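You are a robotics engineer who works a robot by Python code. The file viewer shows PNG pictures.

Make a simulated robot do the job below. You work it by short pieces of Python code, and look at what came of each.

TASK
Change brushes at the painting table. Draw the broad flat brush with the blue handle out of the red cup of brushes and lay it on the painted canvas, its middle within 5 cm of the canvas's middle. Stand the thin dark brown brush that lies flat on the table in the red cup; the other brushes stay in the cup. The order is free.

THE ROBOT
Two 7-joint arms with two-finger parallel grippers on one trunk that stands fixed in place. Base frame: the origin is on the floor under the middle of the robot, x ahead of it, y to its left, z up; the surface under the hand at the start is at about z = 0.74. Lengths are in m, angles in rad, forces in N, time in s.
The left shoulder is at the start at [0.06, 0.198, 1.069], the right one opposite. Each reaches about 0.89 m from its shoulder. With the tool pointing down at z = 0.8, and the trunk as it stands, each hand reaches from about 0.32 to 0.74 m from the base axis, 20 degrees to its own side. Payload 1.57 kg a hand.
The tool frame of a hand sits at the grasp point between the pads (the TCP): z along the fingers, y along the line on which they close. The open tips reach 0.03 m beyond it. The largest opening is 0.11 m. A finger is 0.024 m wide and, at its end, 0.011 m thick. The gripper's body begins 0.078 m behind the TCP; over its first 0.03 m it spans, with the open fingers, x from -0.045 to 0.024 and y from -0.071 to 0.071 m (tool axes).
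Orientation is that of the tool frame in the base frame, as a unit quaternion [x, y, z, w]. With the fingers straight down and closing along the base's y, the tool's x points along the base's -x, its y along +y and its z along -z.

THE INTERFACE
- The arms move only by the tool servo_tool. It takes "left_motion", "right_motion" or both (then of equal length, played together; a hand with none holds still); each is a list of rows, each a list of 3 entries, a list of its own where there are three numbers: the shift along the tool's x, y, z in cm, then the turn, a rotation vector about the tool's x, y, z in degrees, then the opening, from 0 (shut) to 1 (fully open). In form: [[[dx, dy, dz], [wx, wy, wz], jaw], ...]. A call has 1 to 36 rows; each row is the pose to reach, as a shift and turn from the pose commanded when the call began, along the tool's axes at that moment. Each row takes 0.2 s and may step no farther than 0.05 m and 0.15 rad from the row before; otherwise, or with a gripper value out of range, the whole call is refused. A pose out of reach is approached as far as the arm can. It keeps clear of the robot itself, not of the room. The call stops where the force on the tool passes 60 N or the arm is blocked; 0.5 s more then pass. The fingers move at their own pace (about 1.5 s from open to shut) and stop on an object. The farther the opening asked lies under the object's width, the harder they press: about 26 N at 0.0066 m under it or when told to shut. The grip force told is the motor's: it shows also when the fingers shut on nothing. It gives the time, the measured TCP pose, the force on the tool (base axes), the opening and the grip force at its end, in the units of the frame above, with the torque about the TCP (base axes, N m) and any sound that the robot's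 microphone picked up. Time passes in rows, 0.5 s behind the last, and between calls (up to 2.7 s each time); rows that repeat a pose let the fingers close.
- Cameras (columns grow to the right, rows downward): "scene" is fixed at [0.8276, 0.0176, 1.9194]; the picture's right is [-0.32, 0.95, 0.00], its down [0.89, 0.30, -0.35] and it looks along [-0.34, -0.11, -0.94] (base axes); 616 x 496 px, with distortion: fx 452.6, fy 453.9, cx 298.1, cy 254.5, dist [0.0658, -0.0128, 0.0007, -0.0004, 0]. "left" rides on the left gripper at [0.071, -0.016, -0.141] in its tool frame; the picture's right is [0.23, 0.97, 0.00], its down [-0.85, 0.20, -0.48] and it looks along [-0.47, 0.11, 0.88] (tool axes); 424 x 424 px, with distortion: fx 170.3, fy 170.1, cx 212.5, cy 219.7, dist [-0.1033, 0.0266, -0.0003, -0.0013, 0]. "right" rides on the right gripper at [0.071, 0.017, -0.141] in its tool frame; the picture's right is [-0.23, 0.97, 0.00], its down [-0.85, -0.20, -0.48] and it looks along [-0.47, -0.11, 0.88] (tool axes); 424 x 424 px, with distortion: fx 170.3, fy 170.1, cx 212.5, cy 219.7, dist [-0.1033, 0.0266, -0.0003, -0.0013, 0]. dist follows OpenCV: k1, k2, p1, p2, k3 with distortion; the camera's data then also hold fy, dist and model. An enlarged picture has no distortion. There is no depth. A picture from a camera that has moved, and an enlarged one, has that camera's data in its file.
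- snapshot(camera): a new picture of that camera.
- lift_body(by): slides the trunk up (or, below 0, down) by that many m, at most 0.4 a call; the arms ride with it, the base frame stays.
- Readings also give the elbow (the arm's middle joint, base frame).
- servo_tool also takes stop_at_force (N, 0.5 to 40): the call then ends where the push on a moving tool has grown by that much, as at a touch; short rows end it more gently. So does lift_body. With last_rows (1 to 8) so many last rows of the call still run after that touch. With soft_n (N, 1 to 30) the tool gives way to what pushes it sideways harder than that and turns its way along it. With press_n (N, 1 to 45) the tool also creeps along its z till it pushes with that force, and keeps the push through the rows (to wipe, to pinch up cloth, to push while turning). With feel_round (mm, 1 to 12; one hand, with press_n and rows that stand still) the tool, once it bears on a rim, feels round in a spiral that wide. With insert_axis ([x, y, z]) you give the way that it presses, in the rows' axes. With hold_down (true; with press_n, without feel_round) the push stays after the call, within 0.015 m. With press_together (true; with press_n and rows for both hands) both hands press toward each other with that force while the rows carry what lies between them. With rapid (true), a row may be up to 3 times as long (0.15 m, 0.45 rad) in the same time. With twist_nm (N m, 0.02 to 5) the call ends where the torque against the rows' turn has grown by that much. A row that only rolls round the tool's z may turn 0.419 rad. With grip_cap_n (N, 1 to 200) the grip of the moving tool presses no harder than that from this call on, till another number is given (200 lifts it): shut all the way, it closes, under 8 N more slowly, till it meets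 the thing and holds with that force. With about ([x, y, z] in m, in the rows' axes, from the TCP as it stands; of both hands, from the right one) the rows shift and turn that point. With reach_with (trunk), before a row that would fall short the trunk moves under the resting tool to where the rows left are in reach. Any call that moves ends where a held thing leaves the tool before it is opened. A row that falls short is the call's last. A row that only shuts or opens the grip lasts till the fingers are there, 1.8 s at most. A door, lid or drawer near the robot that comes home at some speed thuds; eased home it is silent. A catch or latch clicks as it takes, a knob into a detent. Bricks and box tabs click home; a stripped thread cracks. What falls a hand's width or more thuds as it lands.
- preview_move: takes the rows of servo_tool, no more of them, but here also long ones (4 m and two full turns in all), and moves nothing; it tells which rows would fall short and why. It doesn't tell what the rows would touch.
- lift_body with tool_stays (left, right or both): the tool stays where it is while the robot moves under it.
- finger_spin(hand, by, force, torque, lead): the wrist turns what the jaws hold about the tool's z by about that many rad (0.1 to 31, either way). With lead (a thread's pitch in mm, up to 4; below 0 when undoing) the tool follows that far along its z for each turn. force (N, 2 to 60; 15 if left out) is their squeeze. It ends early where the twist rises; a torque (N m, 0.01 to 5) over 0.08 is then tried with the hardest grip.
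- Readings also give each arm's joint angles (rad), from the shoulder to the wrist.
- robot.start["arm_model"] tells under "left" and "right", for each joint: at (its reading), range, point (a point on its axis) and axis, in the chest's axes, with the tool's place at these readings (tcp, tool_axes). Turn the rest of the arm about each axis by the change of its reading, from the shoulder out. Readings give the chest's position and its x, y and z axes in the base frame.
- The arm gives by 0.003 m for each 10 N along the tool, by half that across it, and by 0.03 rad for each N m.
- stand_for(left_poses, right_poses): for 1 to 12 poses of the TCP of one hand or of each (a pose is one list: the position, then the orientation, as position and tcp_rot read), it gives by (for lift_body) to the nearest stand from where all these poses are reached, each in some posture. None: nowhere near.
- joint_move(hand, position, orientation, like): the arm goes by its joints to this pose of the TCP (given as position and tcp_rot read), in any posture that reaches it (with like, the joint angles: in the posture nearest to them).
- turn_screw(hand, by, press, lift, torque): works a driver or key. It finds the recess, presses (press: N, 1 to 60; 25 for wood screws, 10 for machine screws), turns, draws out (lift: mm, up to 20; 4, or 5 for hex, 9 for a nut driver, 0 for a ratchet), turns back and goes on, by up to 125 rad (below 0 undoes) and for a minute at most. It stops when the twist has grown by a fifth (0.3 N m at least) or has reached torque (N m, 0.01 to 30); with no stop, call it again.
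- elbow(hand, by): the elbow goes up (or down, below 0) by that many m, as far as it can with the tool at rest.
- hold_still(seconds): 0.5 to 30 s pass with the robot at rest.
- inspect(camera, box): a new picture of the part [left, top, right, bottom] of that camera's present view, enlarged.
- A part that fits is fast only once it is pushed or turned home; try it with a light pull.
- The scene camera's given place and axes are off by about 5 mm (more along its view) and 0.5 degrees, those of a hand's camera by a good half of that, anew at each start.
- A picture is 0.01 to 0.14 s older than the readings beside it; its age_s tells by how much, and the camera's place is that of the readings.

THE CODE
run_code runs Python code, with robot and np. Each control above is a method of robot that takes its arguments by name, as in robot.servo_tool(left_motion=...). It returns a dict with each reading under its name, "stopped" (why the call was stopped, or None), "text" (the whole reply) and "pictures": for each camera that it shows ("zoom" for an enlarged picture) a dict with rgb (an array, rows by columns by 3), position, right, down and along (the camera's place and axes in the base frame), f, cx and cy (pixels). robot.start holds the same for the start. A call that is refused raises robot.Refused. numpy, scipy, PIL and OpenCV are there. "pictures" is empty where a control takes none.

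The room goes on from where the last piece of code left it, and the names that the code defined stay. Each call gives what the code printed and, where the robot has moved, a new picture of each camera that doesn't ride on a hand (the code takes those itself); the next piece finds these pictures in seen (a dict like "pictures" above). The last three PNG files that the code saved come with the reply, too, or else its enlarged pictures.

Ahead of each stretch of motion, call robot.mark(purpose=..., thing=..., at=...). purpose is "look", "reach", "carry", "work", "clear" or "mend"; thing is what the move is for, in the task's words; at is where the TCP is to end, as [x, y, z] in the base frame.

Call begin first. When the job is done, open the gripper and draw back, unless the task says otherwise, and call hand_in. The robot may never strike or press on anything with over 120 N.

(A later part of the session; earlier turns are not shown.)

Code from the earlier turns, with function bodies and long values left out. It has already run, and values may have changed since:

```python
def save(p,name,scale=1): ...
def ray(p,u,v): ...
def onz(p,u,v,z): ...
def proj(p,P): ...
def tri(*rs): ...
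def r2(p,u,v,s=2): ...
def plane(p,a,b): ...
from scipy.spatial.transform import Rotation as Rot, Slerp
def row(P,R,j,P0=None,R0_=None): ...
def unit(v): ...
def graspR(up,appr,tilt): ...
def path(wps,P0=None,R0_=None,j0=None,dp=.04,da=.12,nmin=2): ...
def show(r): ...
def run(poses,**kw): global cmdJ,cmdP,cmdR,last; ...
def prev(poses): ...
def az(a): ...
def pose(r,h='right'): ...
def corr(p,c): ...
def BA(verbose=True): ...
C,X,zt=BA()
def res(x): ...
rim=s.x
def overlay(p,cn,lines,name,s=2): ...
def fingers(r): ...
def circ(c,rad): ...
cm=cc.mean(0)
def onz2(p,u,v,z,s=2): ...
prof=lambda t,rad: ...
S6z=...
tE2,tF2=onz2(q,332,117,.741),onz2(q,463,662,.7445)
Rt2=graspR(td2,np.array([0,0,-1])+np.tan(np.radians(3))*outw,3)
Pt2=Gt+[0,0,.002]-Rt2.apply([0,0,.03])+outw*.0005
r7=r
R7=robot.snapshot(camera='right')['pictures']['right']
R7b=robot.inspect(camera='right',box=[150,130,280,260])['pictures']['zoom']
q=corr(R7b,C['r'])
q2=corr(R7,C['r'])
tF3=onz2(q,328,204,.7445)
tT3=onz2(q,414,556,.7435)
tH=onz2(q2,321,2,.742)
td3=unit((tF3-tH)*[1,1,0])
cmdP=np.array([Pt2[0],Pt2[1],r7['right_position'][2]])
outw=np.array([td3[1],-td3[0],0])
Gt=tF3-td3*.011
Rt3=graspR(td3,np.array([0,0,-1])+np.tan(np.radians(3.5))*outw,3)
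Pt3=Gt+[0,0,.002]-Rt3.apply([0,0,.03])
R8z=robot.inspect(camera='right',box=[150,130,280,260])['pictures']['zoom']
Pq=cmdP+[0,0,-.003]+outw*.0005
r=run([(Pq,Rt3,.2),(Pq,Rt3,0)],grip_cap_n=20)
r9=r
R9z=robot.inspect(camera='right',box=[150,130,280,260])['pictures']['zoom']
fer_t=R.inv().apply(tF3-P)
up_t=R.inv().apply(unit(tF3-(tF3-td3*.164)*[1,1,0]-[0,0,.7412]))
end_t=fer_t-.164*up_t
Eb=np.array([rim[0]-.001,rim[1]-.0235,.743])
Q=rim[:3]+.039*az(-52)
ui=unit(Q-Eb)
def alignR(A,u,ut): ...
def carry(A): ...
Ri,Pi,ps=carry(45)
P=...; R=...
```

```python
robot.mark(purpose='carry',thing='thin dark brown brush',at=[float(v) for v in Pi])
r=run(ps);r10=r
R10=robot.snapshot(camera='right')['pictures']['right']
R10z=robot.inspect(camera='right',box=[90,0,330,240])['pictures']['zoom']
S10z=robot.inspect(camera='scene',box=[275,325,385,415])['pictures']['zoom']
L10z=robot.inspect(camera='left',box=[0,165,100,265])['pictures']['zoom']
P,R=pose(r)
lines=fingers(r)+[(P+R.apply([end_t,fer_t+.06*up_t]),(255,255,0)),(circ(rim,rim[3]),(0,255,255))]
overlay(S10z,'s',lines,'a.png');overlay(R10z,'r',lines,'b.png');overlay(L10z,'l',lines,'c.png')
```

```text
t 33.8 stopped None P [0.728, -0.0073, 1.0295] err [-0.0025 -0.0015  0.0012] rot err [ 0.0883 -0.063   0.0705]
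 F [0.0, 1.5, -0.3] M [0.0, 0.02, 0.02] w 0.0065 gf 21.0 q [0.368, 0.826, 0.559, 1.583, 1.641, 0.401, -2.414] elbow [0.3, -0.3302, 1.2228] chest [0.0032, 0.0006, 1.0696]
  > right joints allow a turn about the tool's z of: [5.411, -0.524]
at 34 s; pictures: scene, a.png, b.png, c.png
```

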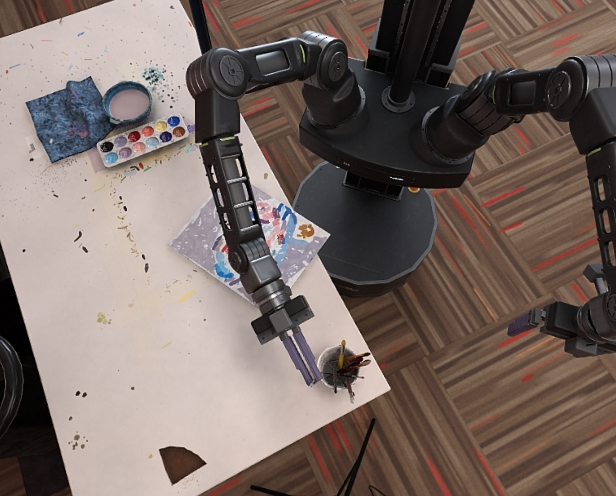

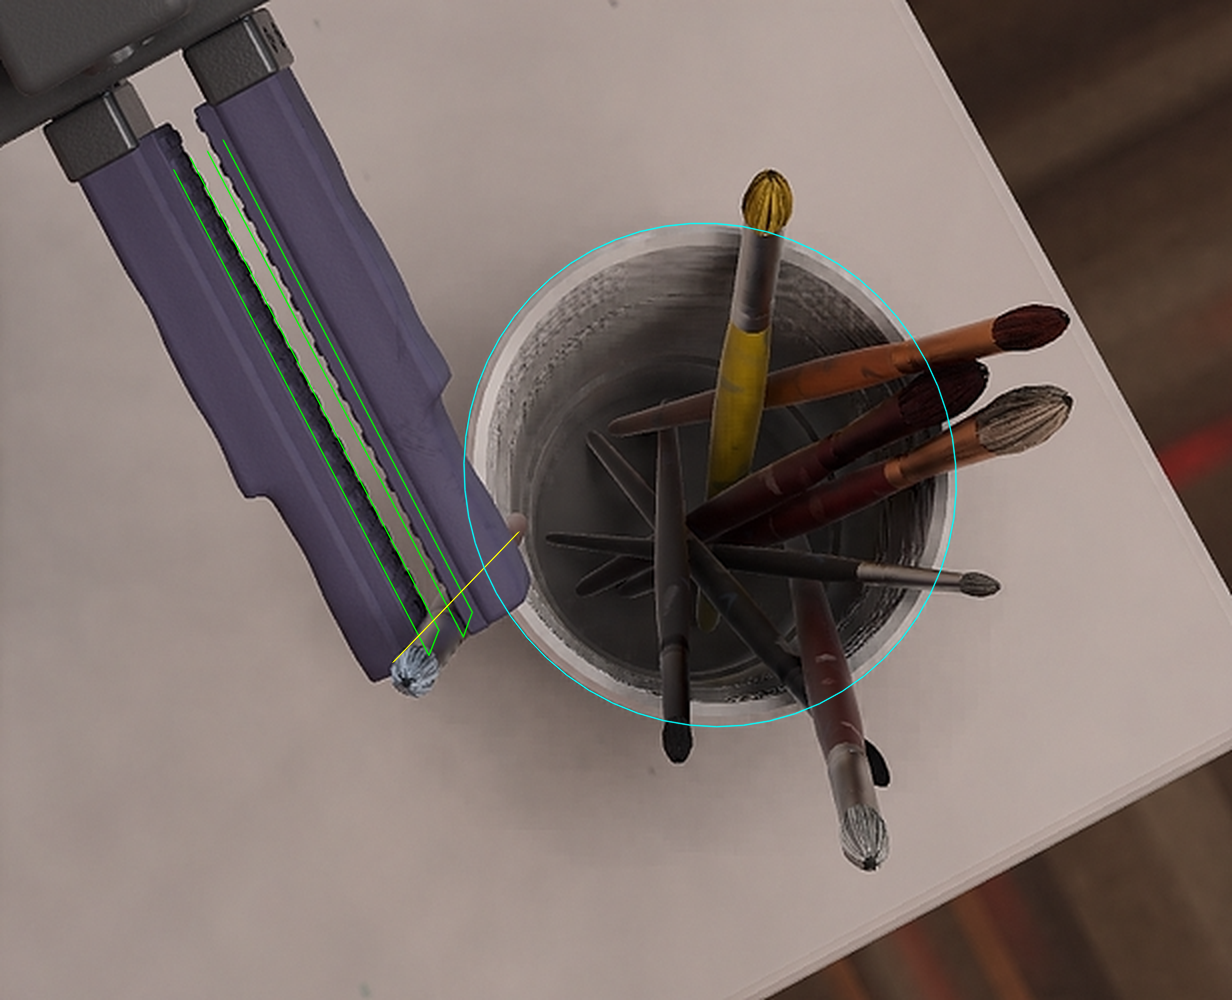

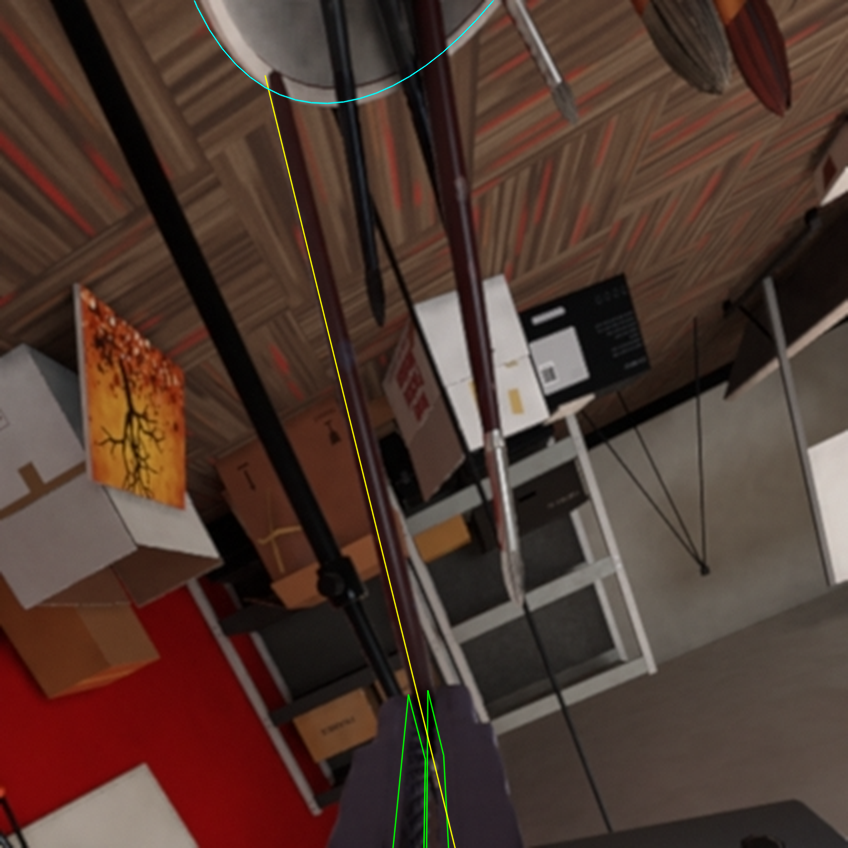

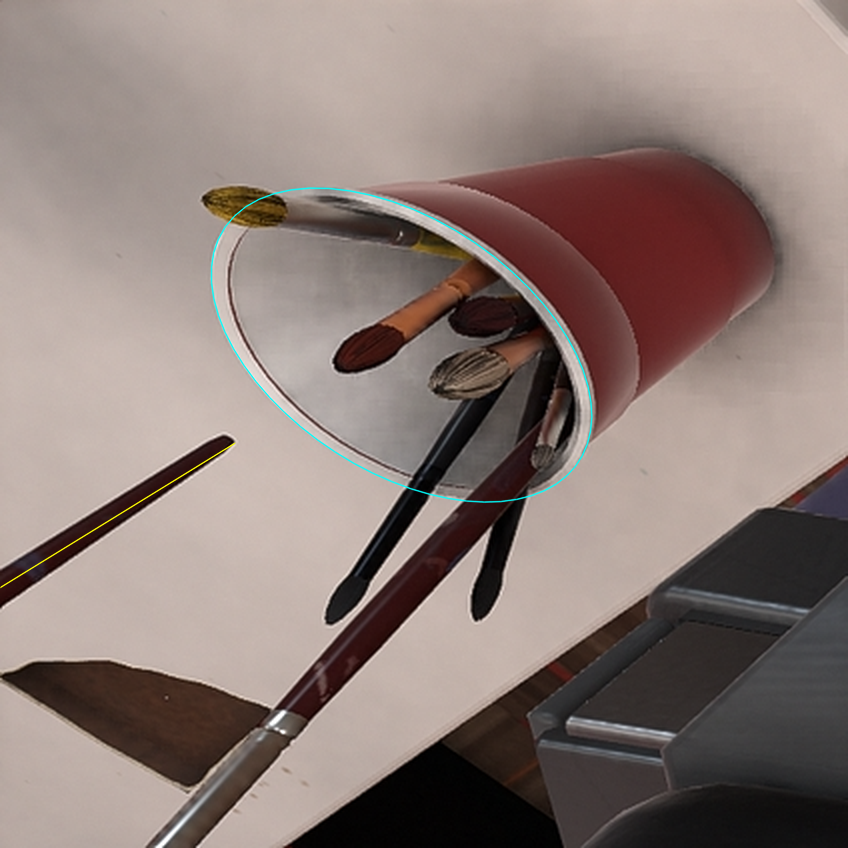

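```python
E10,er=tri(r2(corr(S10z,C['s']),518,523),r2(corr(R10z,C['r']),274,72),r2(corr(L10z,C['l']),232,439))
P,R=pose(r10);print(E10,er,E10-(P+R.apply(end_t)))
off=np.array([.002,.001,0]);inw=-az(-52)
Pi2=Pi+off
ps=path([(Pi2+.115*ui+.005*inw,Ri,0),(Pi2+.07*ui+.003*inw,Ri,0),(Pi2+.012*ui+.0005*inw,Ri,0)],dp=.015)
robot.mark(purpose='carry',thing='thin dark brown brush',at=[float(v) for v in Pi2])
r=run(ps);r11=r
def views(r):
    R_=robot.inspect(camera='right',box=[110,30,340,260])['pictures']['zoom']
    S_=robot.inspect(camera='scene',box=[285,325,385,410])['pictures']['zoom']
    L_=robot.inspect(camera='left',box=[0,165,100,275])['pictures']['zoom']
    save((255*(S_['rgb']/255.)**.65).astype(np.uint8),'a.png',2);save(R_,'b.png',2);save(L_,'c.png',2)
    return S_,R_,L_
V11=views(r)
P,R=pose(r);print('end',P+R.apply(end_t))
```

```text
[0.7106 0.0217 0.8765] [0.0008371515701114255, 0.0007043481294336622, 0.0003277449366198784] [-0.0017  0.0002  0.0009]
t 36.2 stopped None P [0.7039, 0.0027, 0.9095] err [-0.0014 -0.0006  0.001 ] rot err [ 0.0883 -0.063   0.0705]
 F [-0.1, -0.1, 0.5] M [0.02, 0.0, -0.04] w 0.0065 gf 20.9 q [0.401, 1.031, 0.483, 1.632, 1.895, 0.536, -2.845] elbow [0.3271, -0.3318, 1.1603] chest [0.0032, 0.0007, 1.0696]
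  > right joints allow a turn about the tool's z of: [6.283, -0.175]
end [0.6882 0.0315 0.7557]
at 36 s; pictures: scene, a.png, b.png, c.png
```

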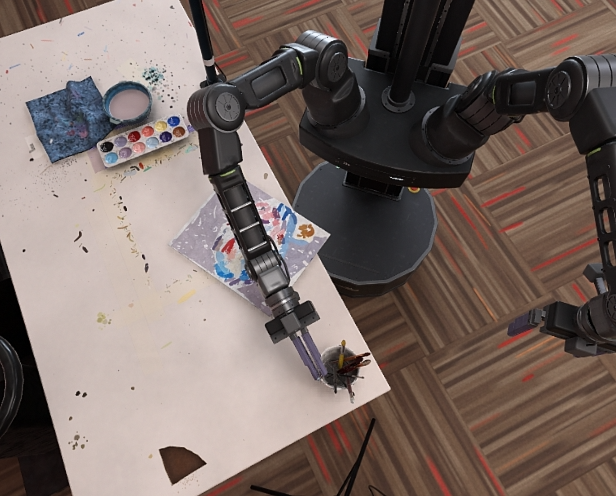

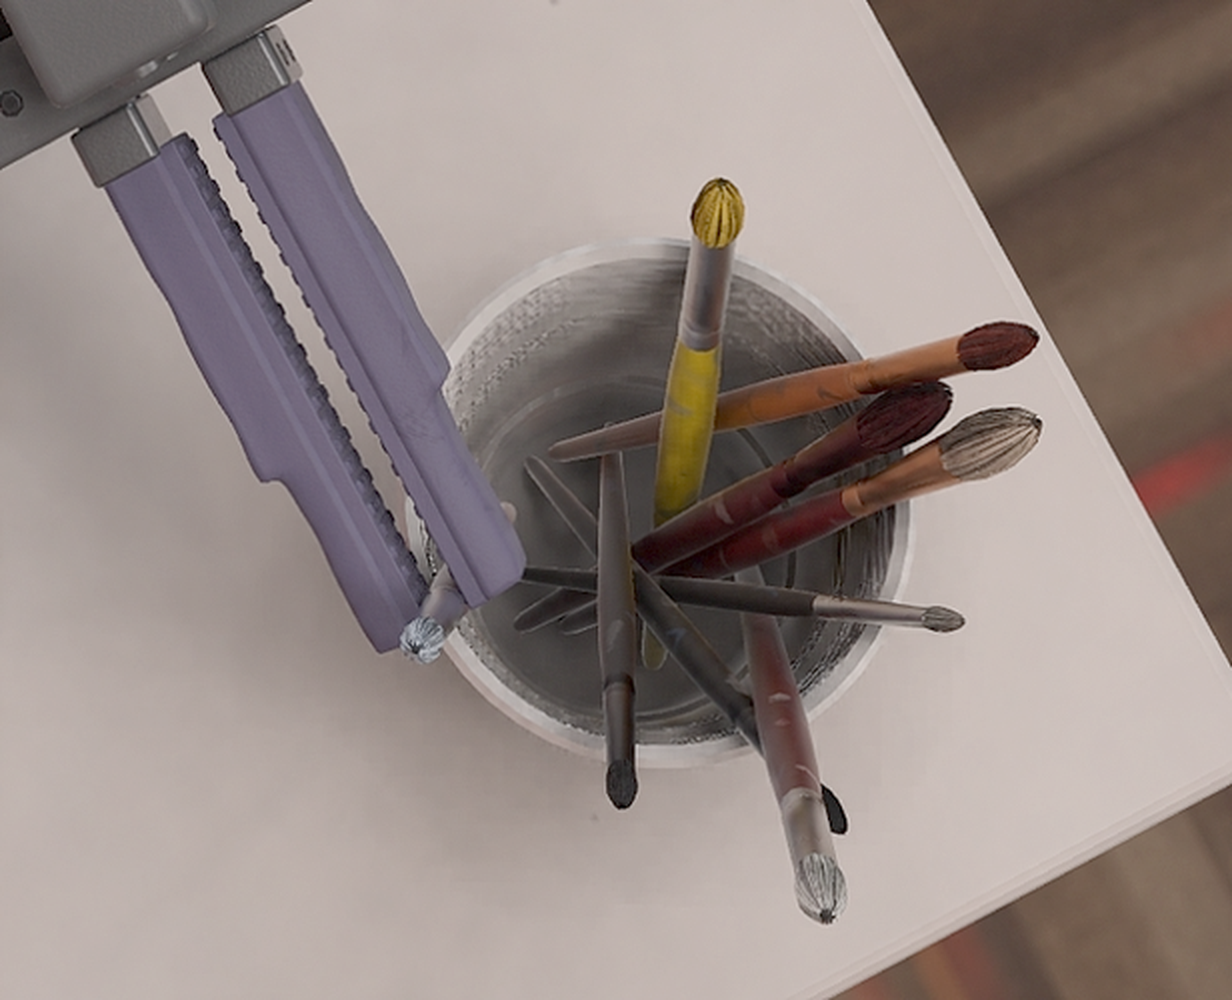

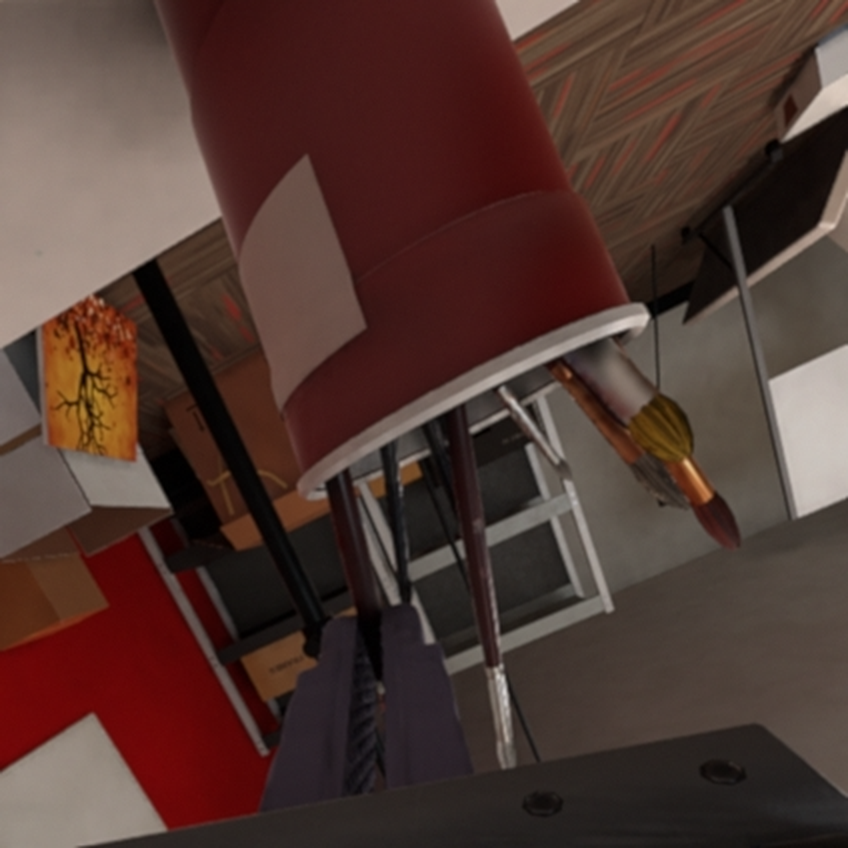

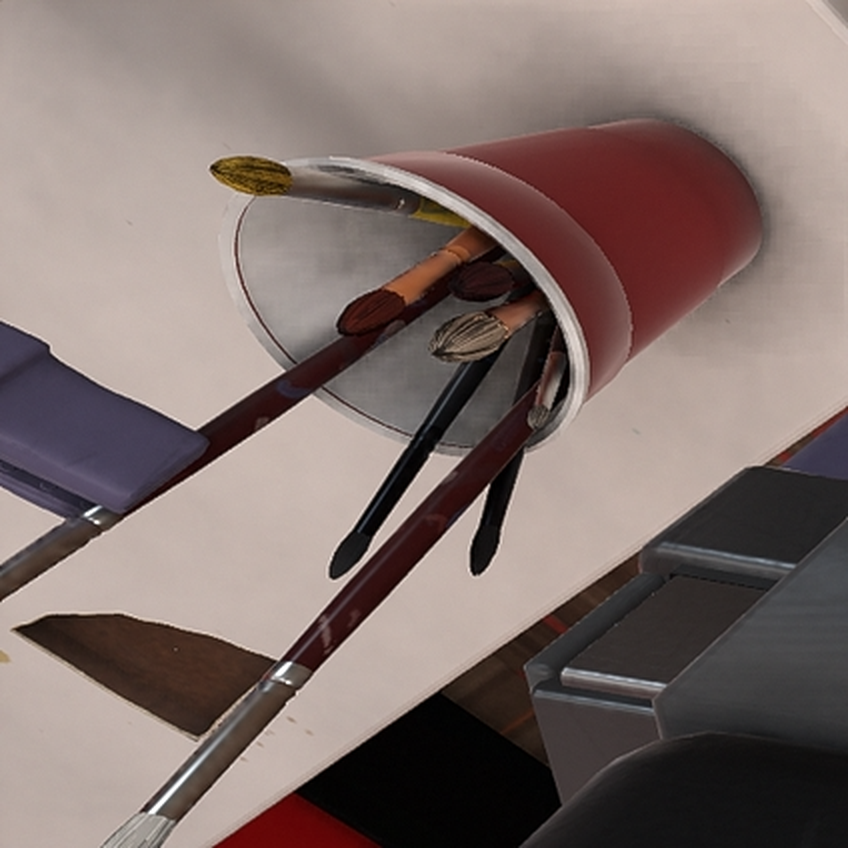

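```python
P0=cmdP.copy()
ps=[(P0-d*ui+inw*.0005*d/.015,Ri,0) for d in [.004,.008,.0105,.012,.0135,.015,.0165,.018]]
t=prev(ps+[(ps[-1][0]-Ri.apply([0,0,.04]),Ri,.3),(ps[-1][0]-Ri.apply([0,0,.13])+[0,0,.08],Ri,.3)]);print(t)
if 'every row' in t:
    r=run(ps,stop_at_force=2.2);r12=r
    V12=views(r)
    P,R=pose(r);print('end',P+R.apply(end_t))
```

```text
every row is in reach
t 38.0 stopped stopped in row 6 (right hand): the force on the tool changed by as much as was asked; the commanded pose now lies on the row's line, as far along as the tool got P [0.7005, 0.0046, 0.8984] err [-0.0005 -0.0003  0.0074] rot err [0.0814 0.0113 0.2545]
 F [1.0, 0.6, 0.5] M [0.0, -0.01, 0.0] w 0.0065 gf 21.1 q [0.401, 1.056, 0.471, 1.63, 1.908, 0.552, -2.871] elbow [0.3289, -0.3326, 1.1491] chest [0.0032, 0.0007, 1.0695]
  > right joints allow a turn about the tool's z of: [6.283, -0.175]
  > stopped in row 6 (right hand): the force on the tool changed by as much as was asked; the commanded pose now lies on the row's line, as far along as the tool got
end [0.6845 0.0333 0.7446]
at 38 s; pictures: scene, a.png, b.png, c.png
```

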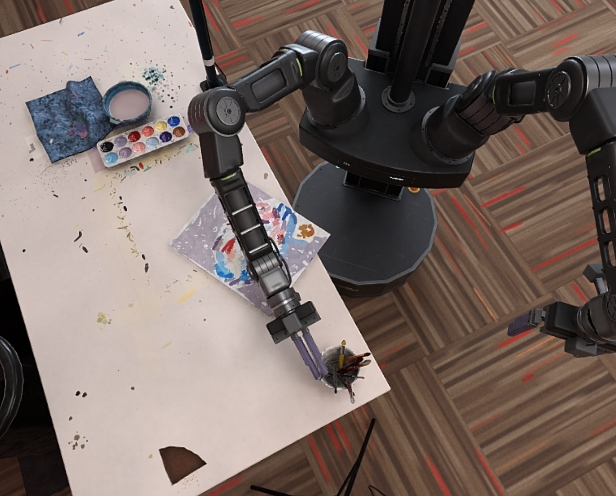

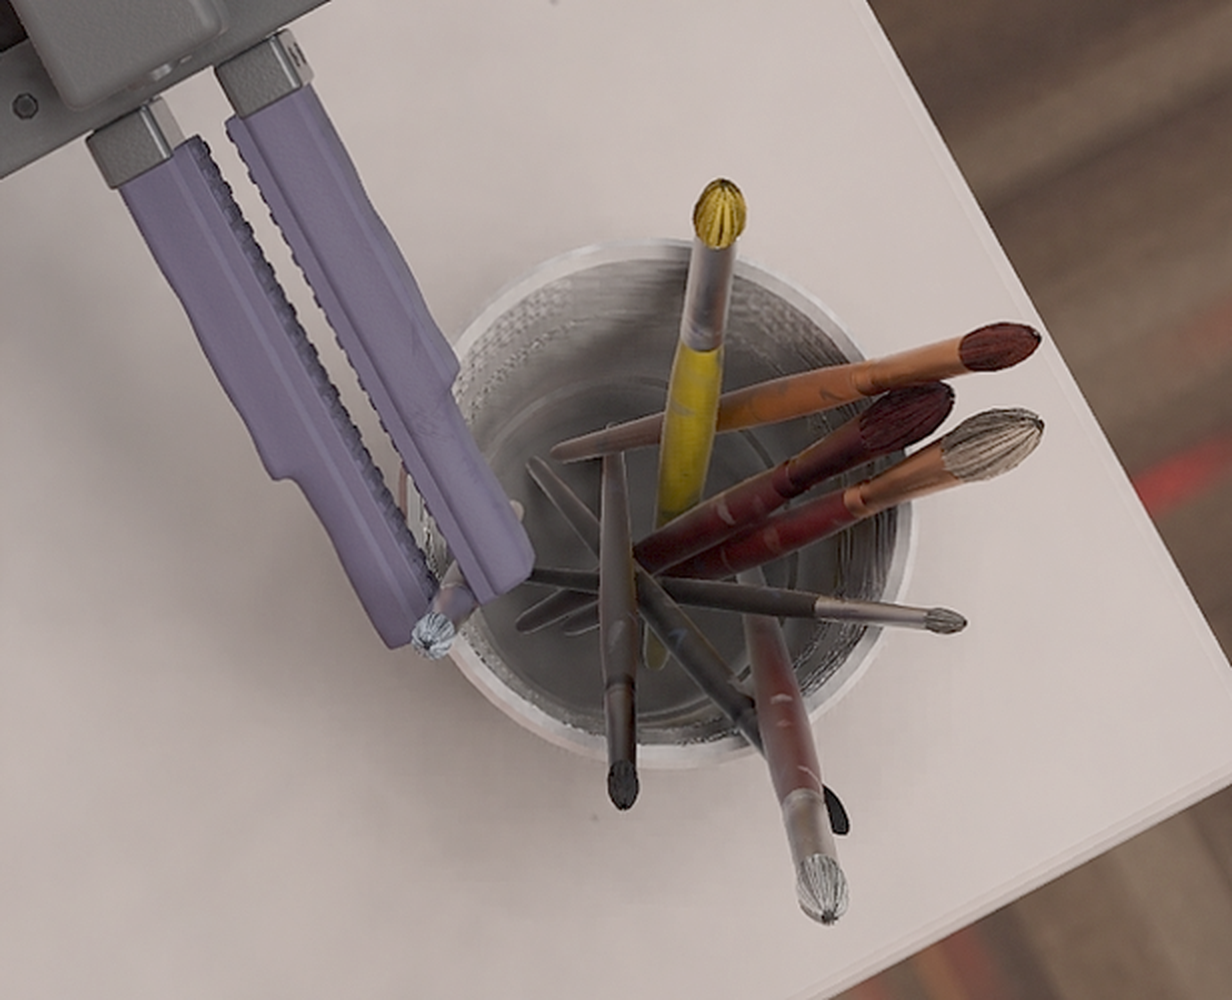

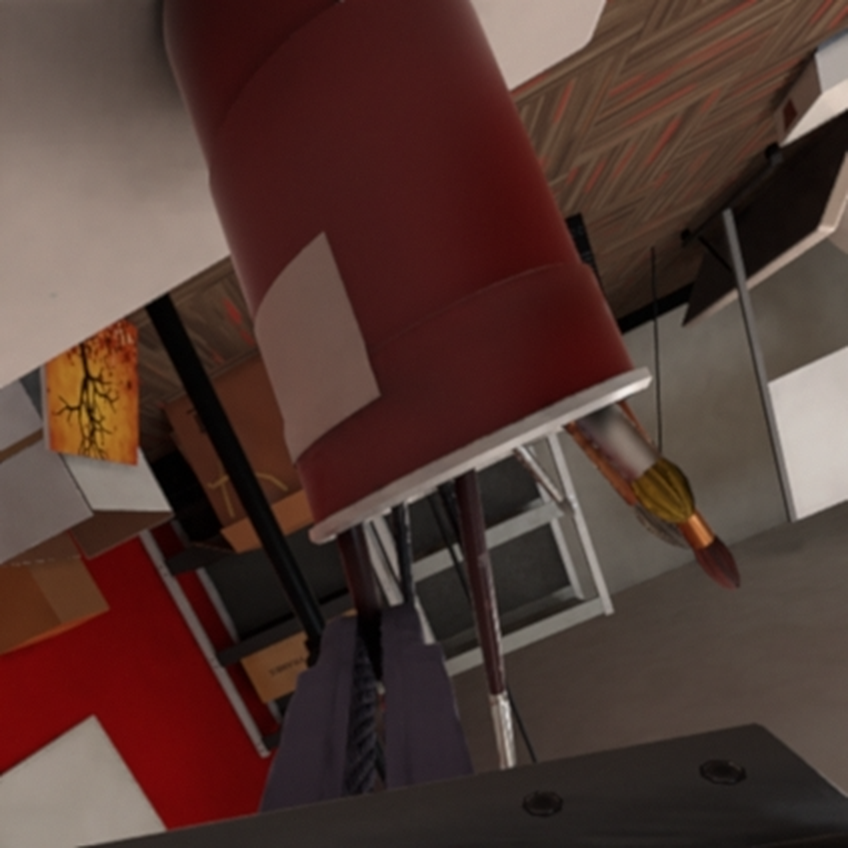

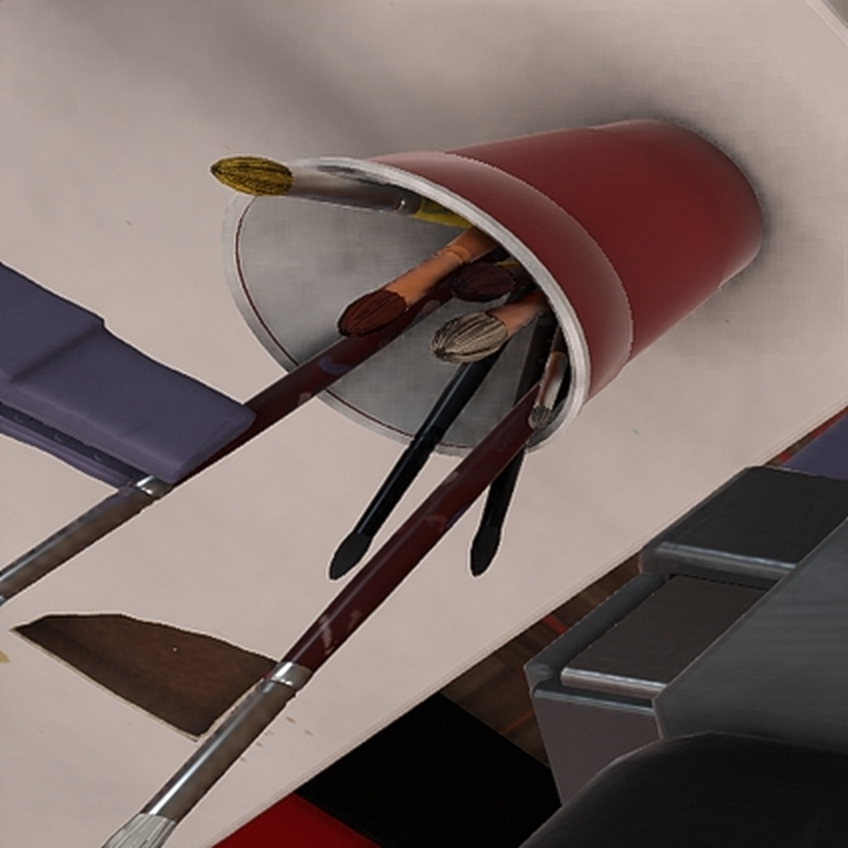

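```python
cmdR=Ri;P0=cmdP.copy()
Pend=P0-Ri.apply([0,0,.14])+[0,0,.07]
robot.mark(purpose='clear',thing='thin dark brown brush',at=[float(v) for v in Pend])
r=run([(P0,Ri,.13),(P0,Ri,.3)])
V13=views(r)
if r['right_width']>.026:
    ps=path([(P0-Ri.apply([0,0,.04])+[0,0,.004],Ri,.3),(Pend,Ri,.6)],dp=.03)
    t=prev(ps);print(t)
    if 'every row' in t:
        r=run(ps);V14=views(r)
```

```text
t 39.1 stopped None P [0.7007, 0.0045, 0.8984] err [ 0.0002 -0.0001  0.    ] rot err [0.0255 0.0848 0.08  ]
 F [-0.2, -0.9, 0.8] M [-0.01, -0.02, -0.03] w 0.0333 gf 0.1 q [0.401, 1.054, 0.471, 1.63, 1.906, 0.55, -2.868] elbow [0.3289, -0.3326, 1.1491] chest [0.0032, 0.0007, 1.0696]
  > right joints allow a turn about the tool's z of: [6.283, -0.175]
every row is in reach
t 41.5 stopped None P [0.6075, -0.0971, 0.992] err [ 0.0008 -0.0007 -0.0011] rot err [0.1675 0.4059 0.1699]
 F [0.0, -0.5, -0.3] M [0.0, -0.01, 0.0] w 0.0666 gf 0.0 q [0.635, 0.543, 0.485, 2.068, 1.754, 0.686, -2.63] elbow [0.2202, -0.3712, 1.2688] chest [0.0028, 0.0004, 1.0696]
  > right joints allow a turn about the tool's z of: [5.585, -0.349]
at 42 s; pictures: scene, a.png, b.png, c.png
```

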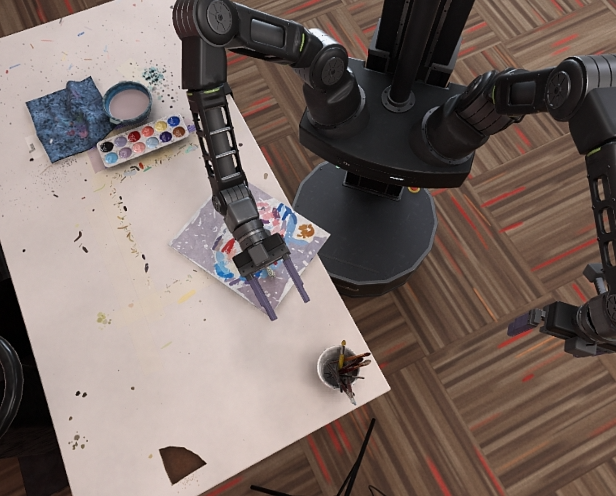

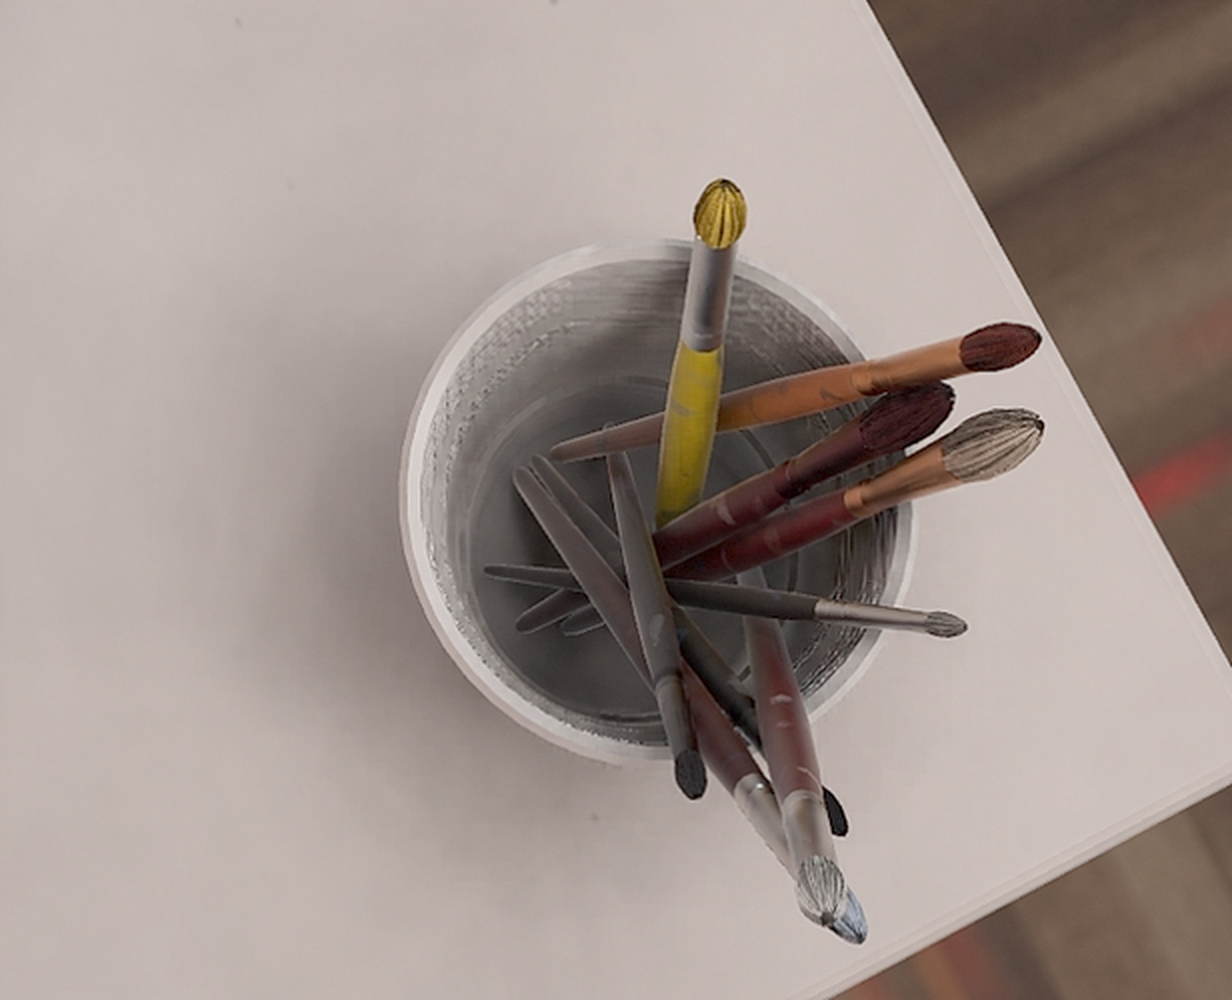

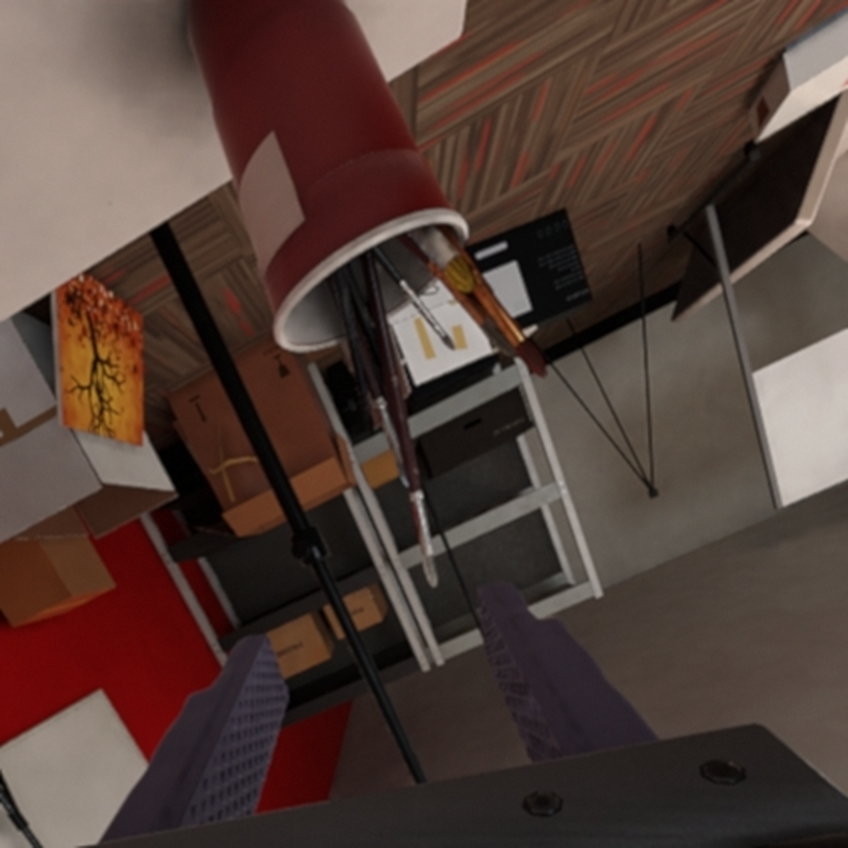

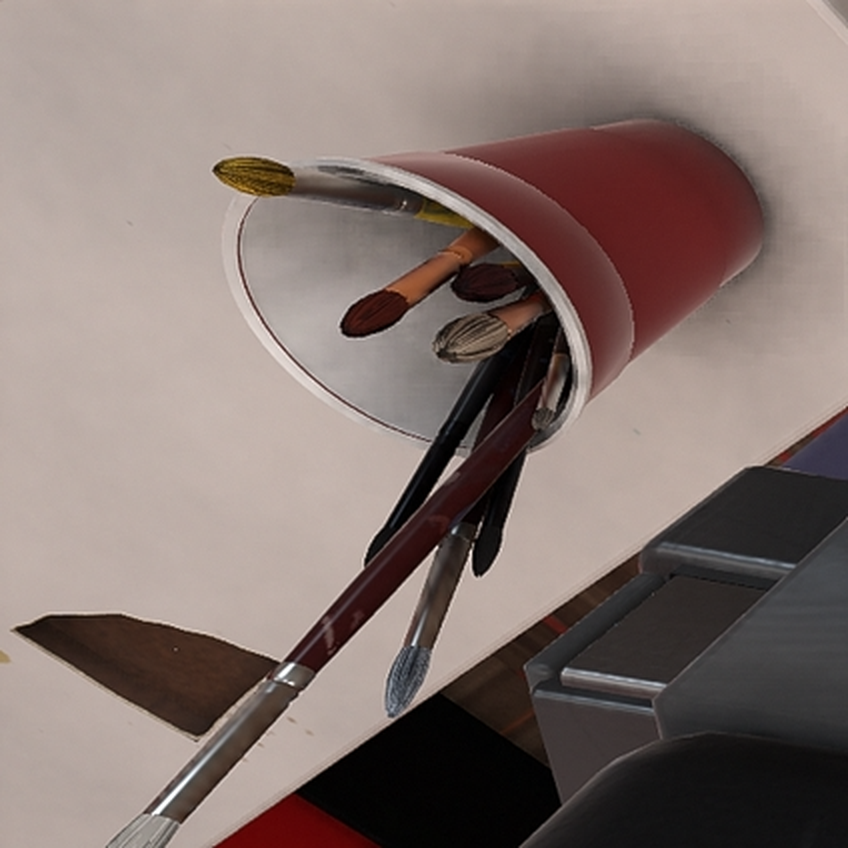

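```python
S_,R_,L_=V14
T,er=tri(r2(corr(S_,C['s']),862,941),r2(corr(L_,C['l']),391,716));E=onz2(corr(S_,C['s']),520,472,.744)
u=unit(T-E);print('thin tip',T,er,'end',E,'len',np.linalg.norm(T-E),'lean',np.degrees(np.arccos(u[2])))
q=corr(S6z,C['s']);a,b=onz2(q,483,251,.747),onz2(q,752,692,.752);print('blue middle',(a+b)/2,'off',np.linalg.norm(((a+b)/2-cm)[:2]))
F1=robot.inspect(camera='scene',box=[155,160,345,330])['pictures']['zoom'];save(F1,'a.png',2)
F2=robot.inspect(camera='scene',box=[285,325,385,410])['pictures']['zoom'];save((255*(F2['rgb']/255.)**.65).astype(np.uint8),'b.png',2)
```

```text
thin tip [0.757  0.1059 0.9397] [4.79105828265714e-05, 4.791058282650094e-05] end [0.6756 0.0306 0.744 ] len 0.22490003884328963 lean 29.543042630057016
blue middle [ 0.4199 -0.2721  0.7495] off 0.0011003235573940572
at 42 s; pictures: a.png, b.png
```

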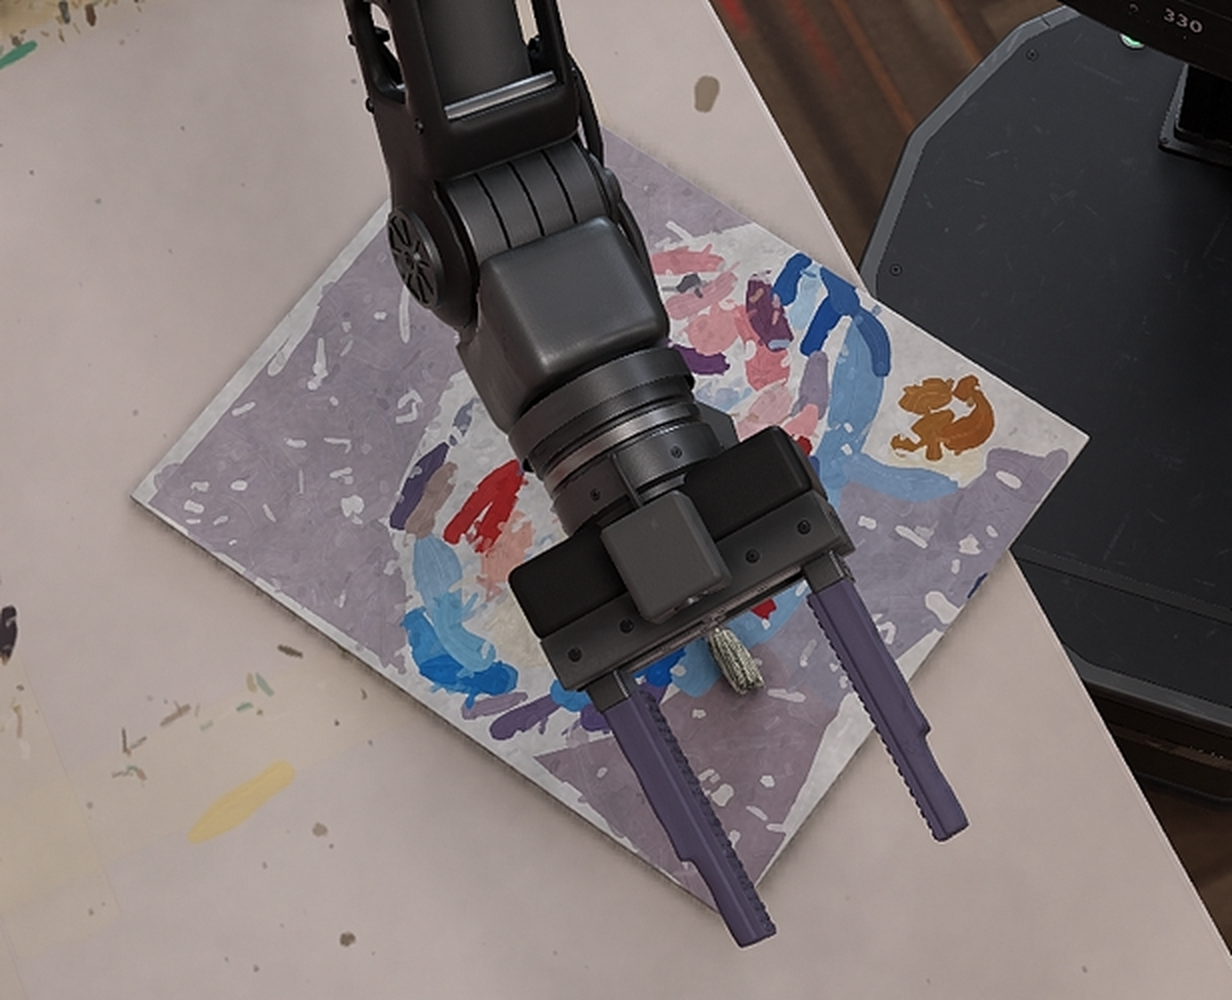

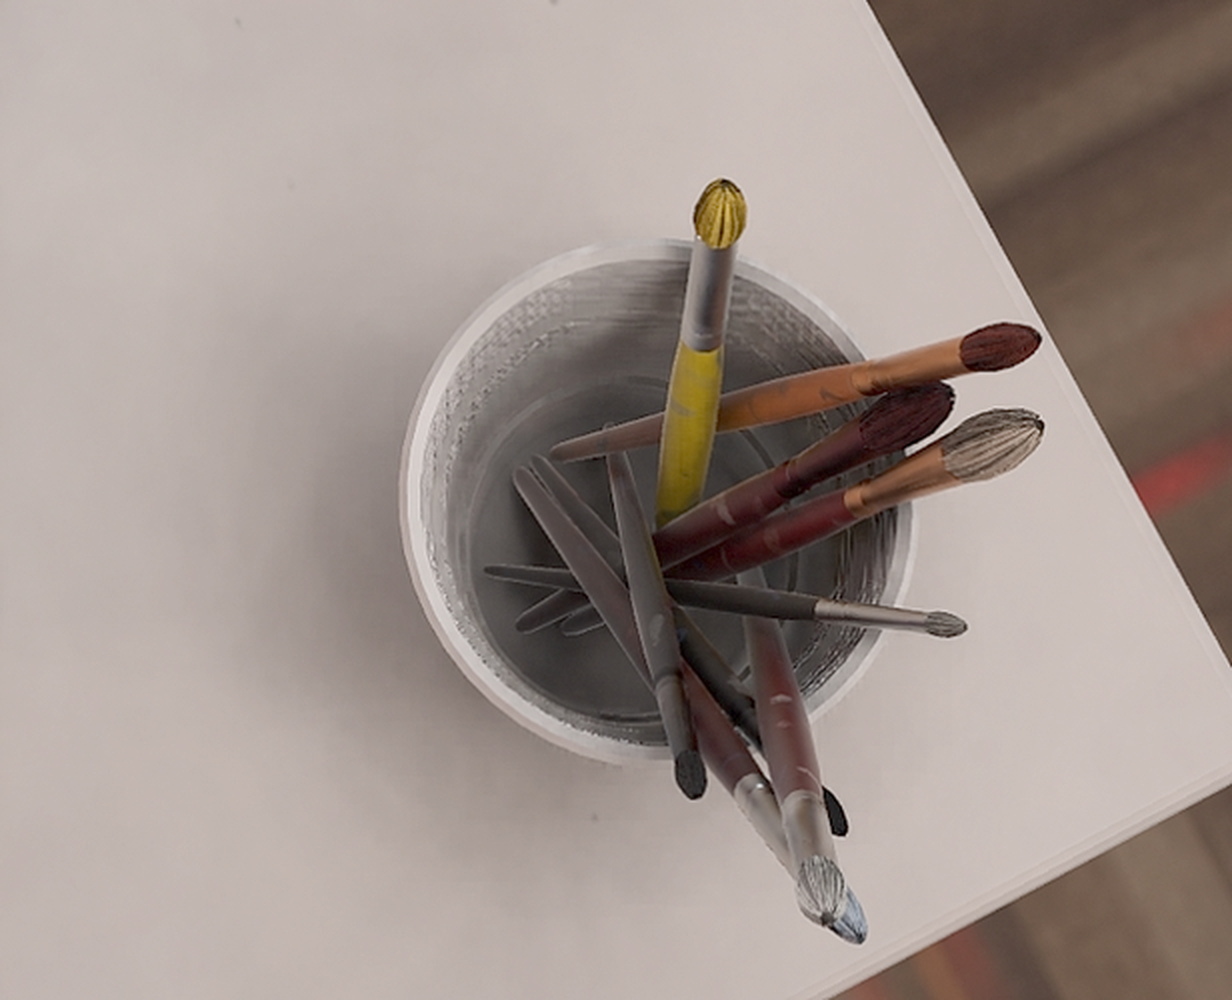

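Request:
hand_in()

```text
Handed in.
```

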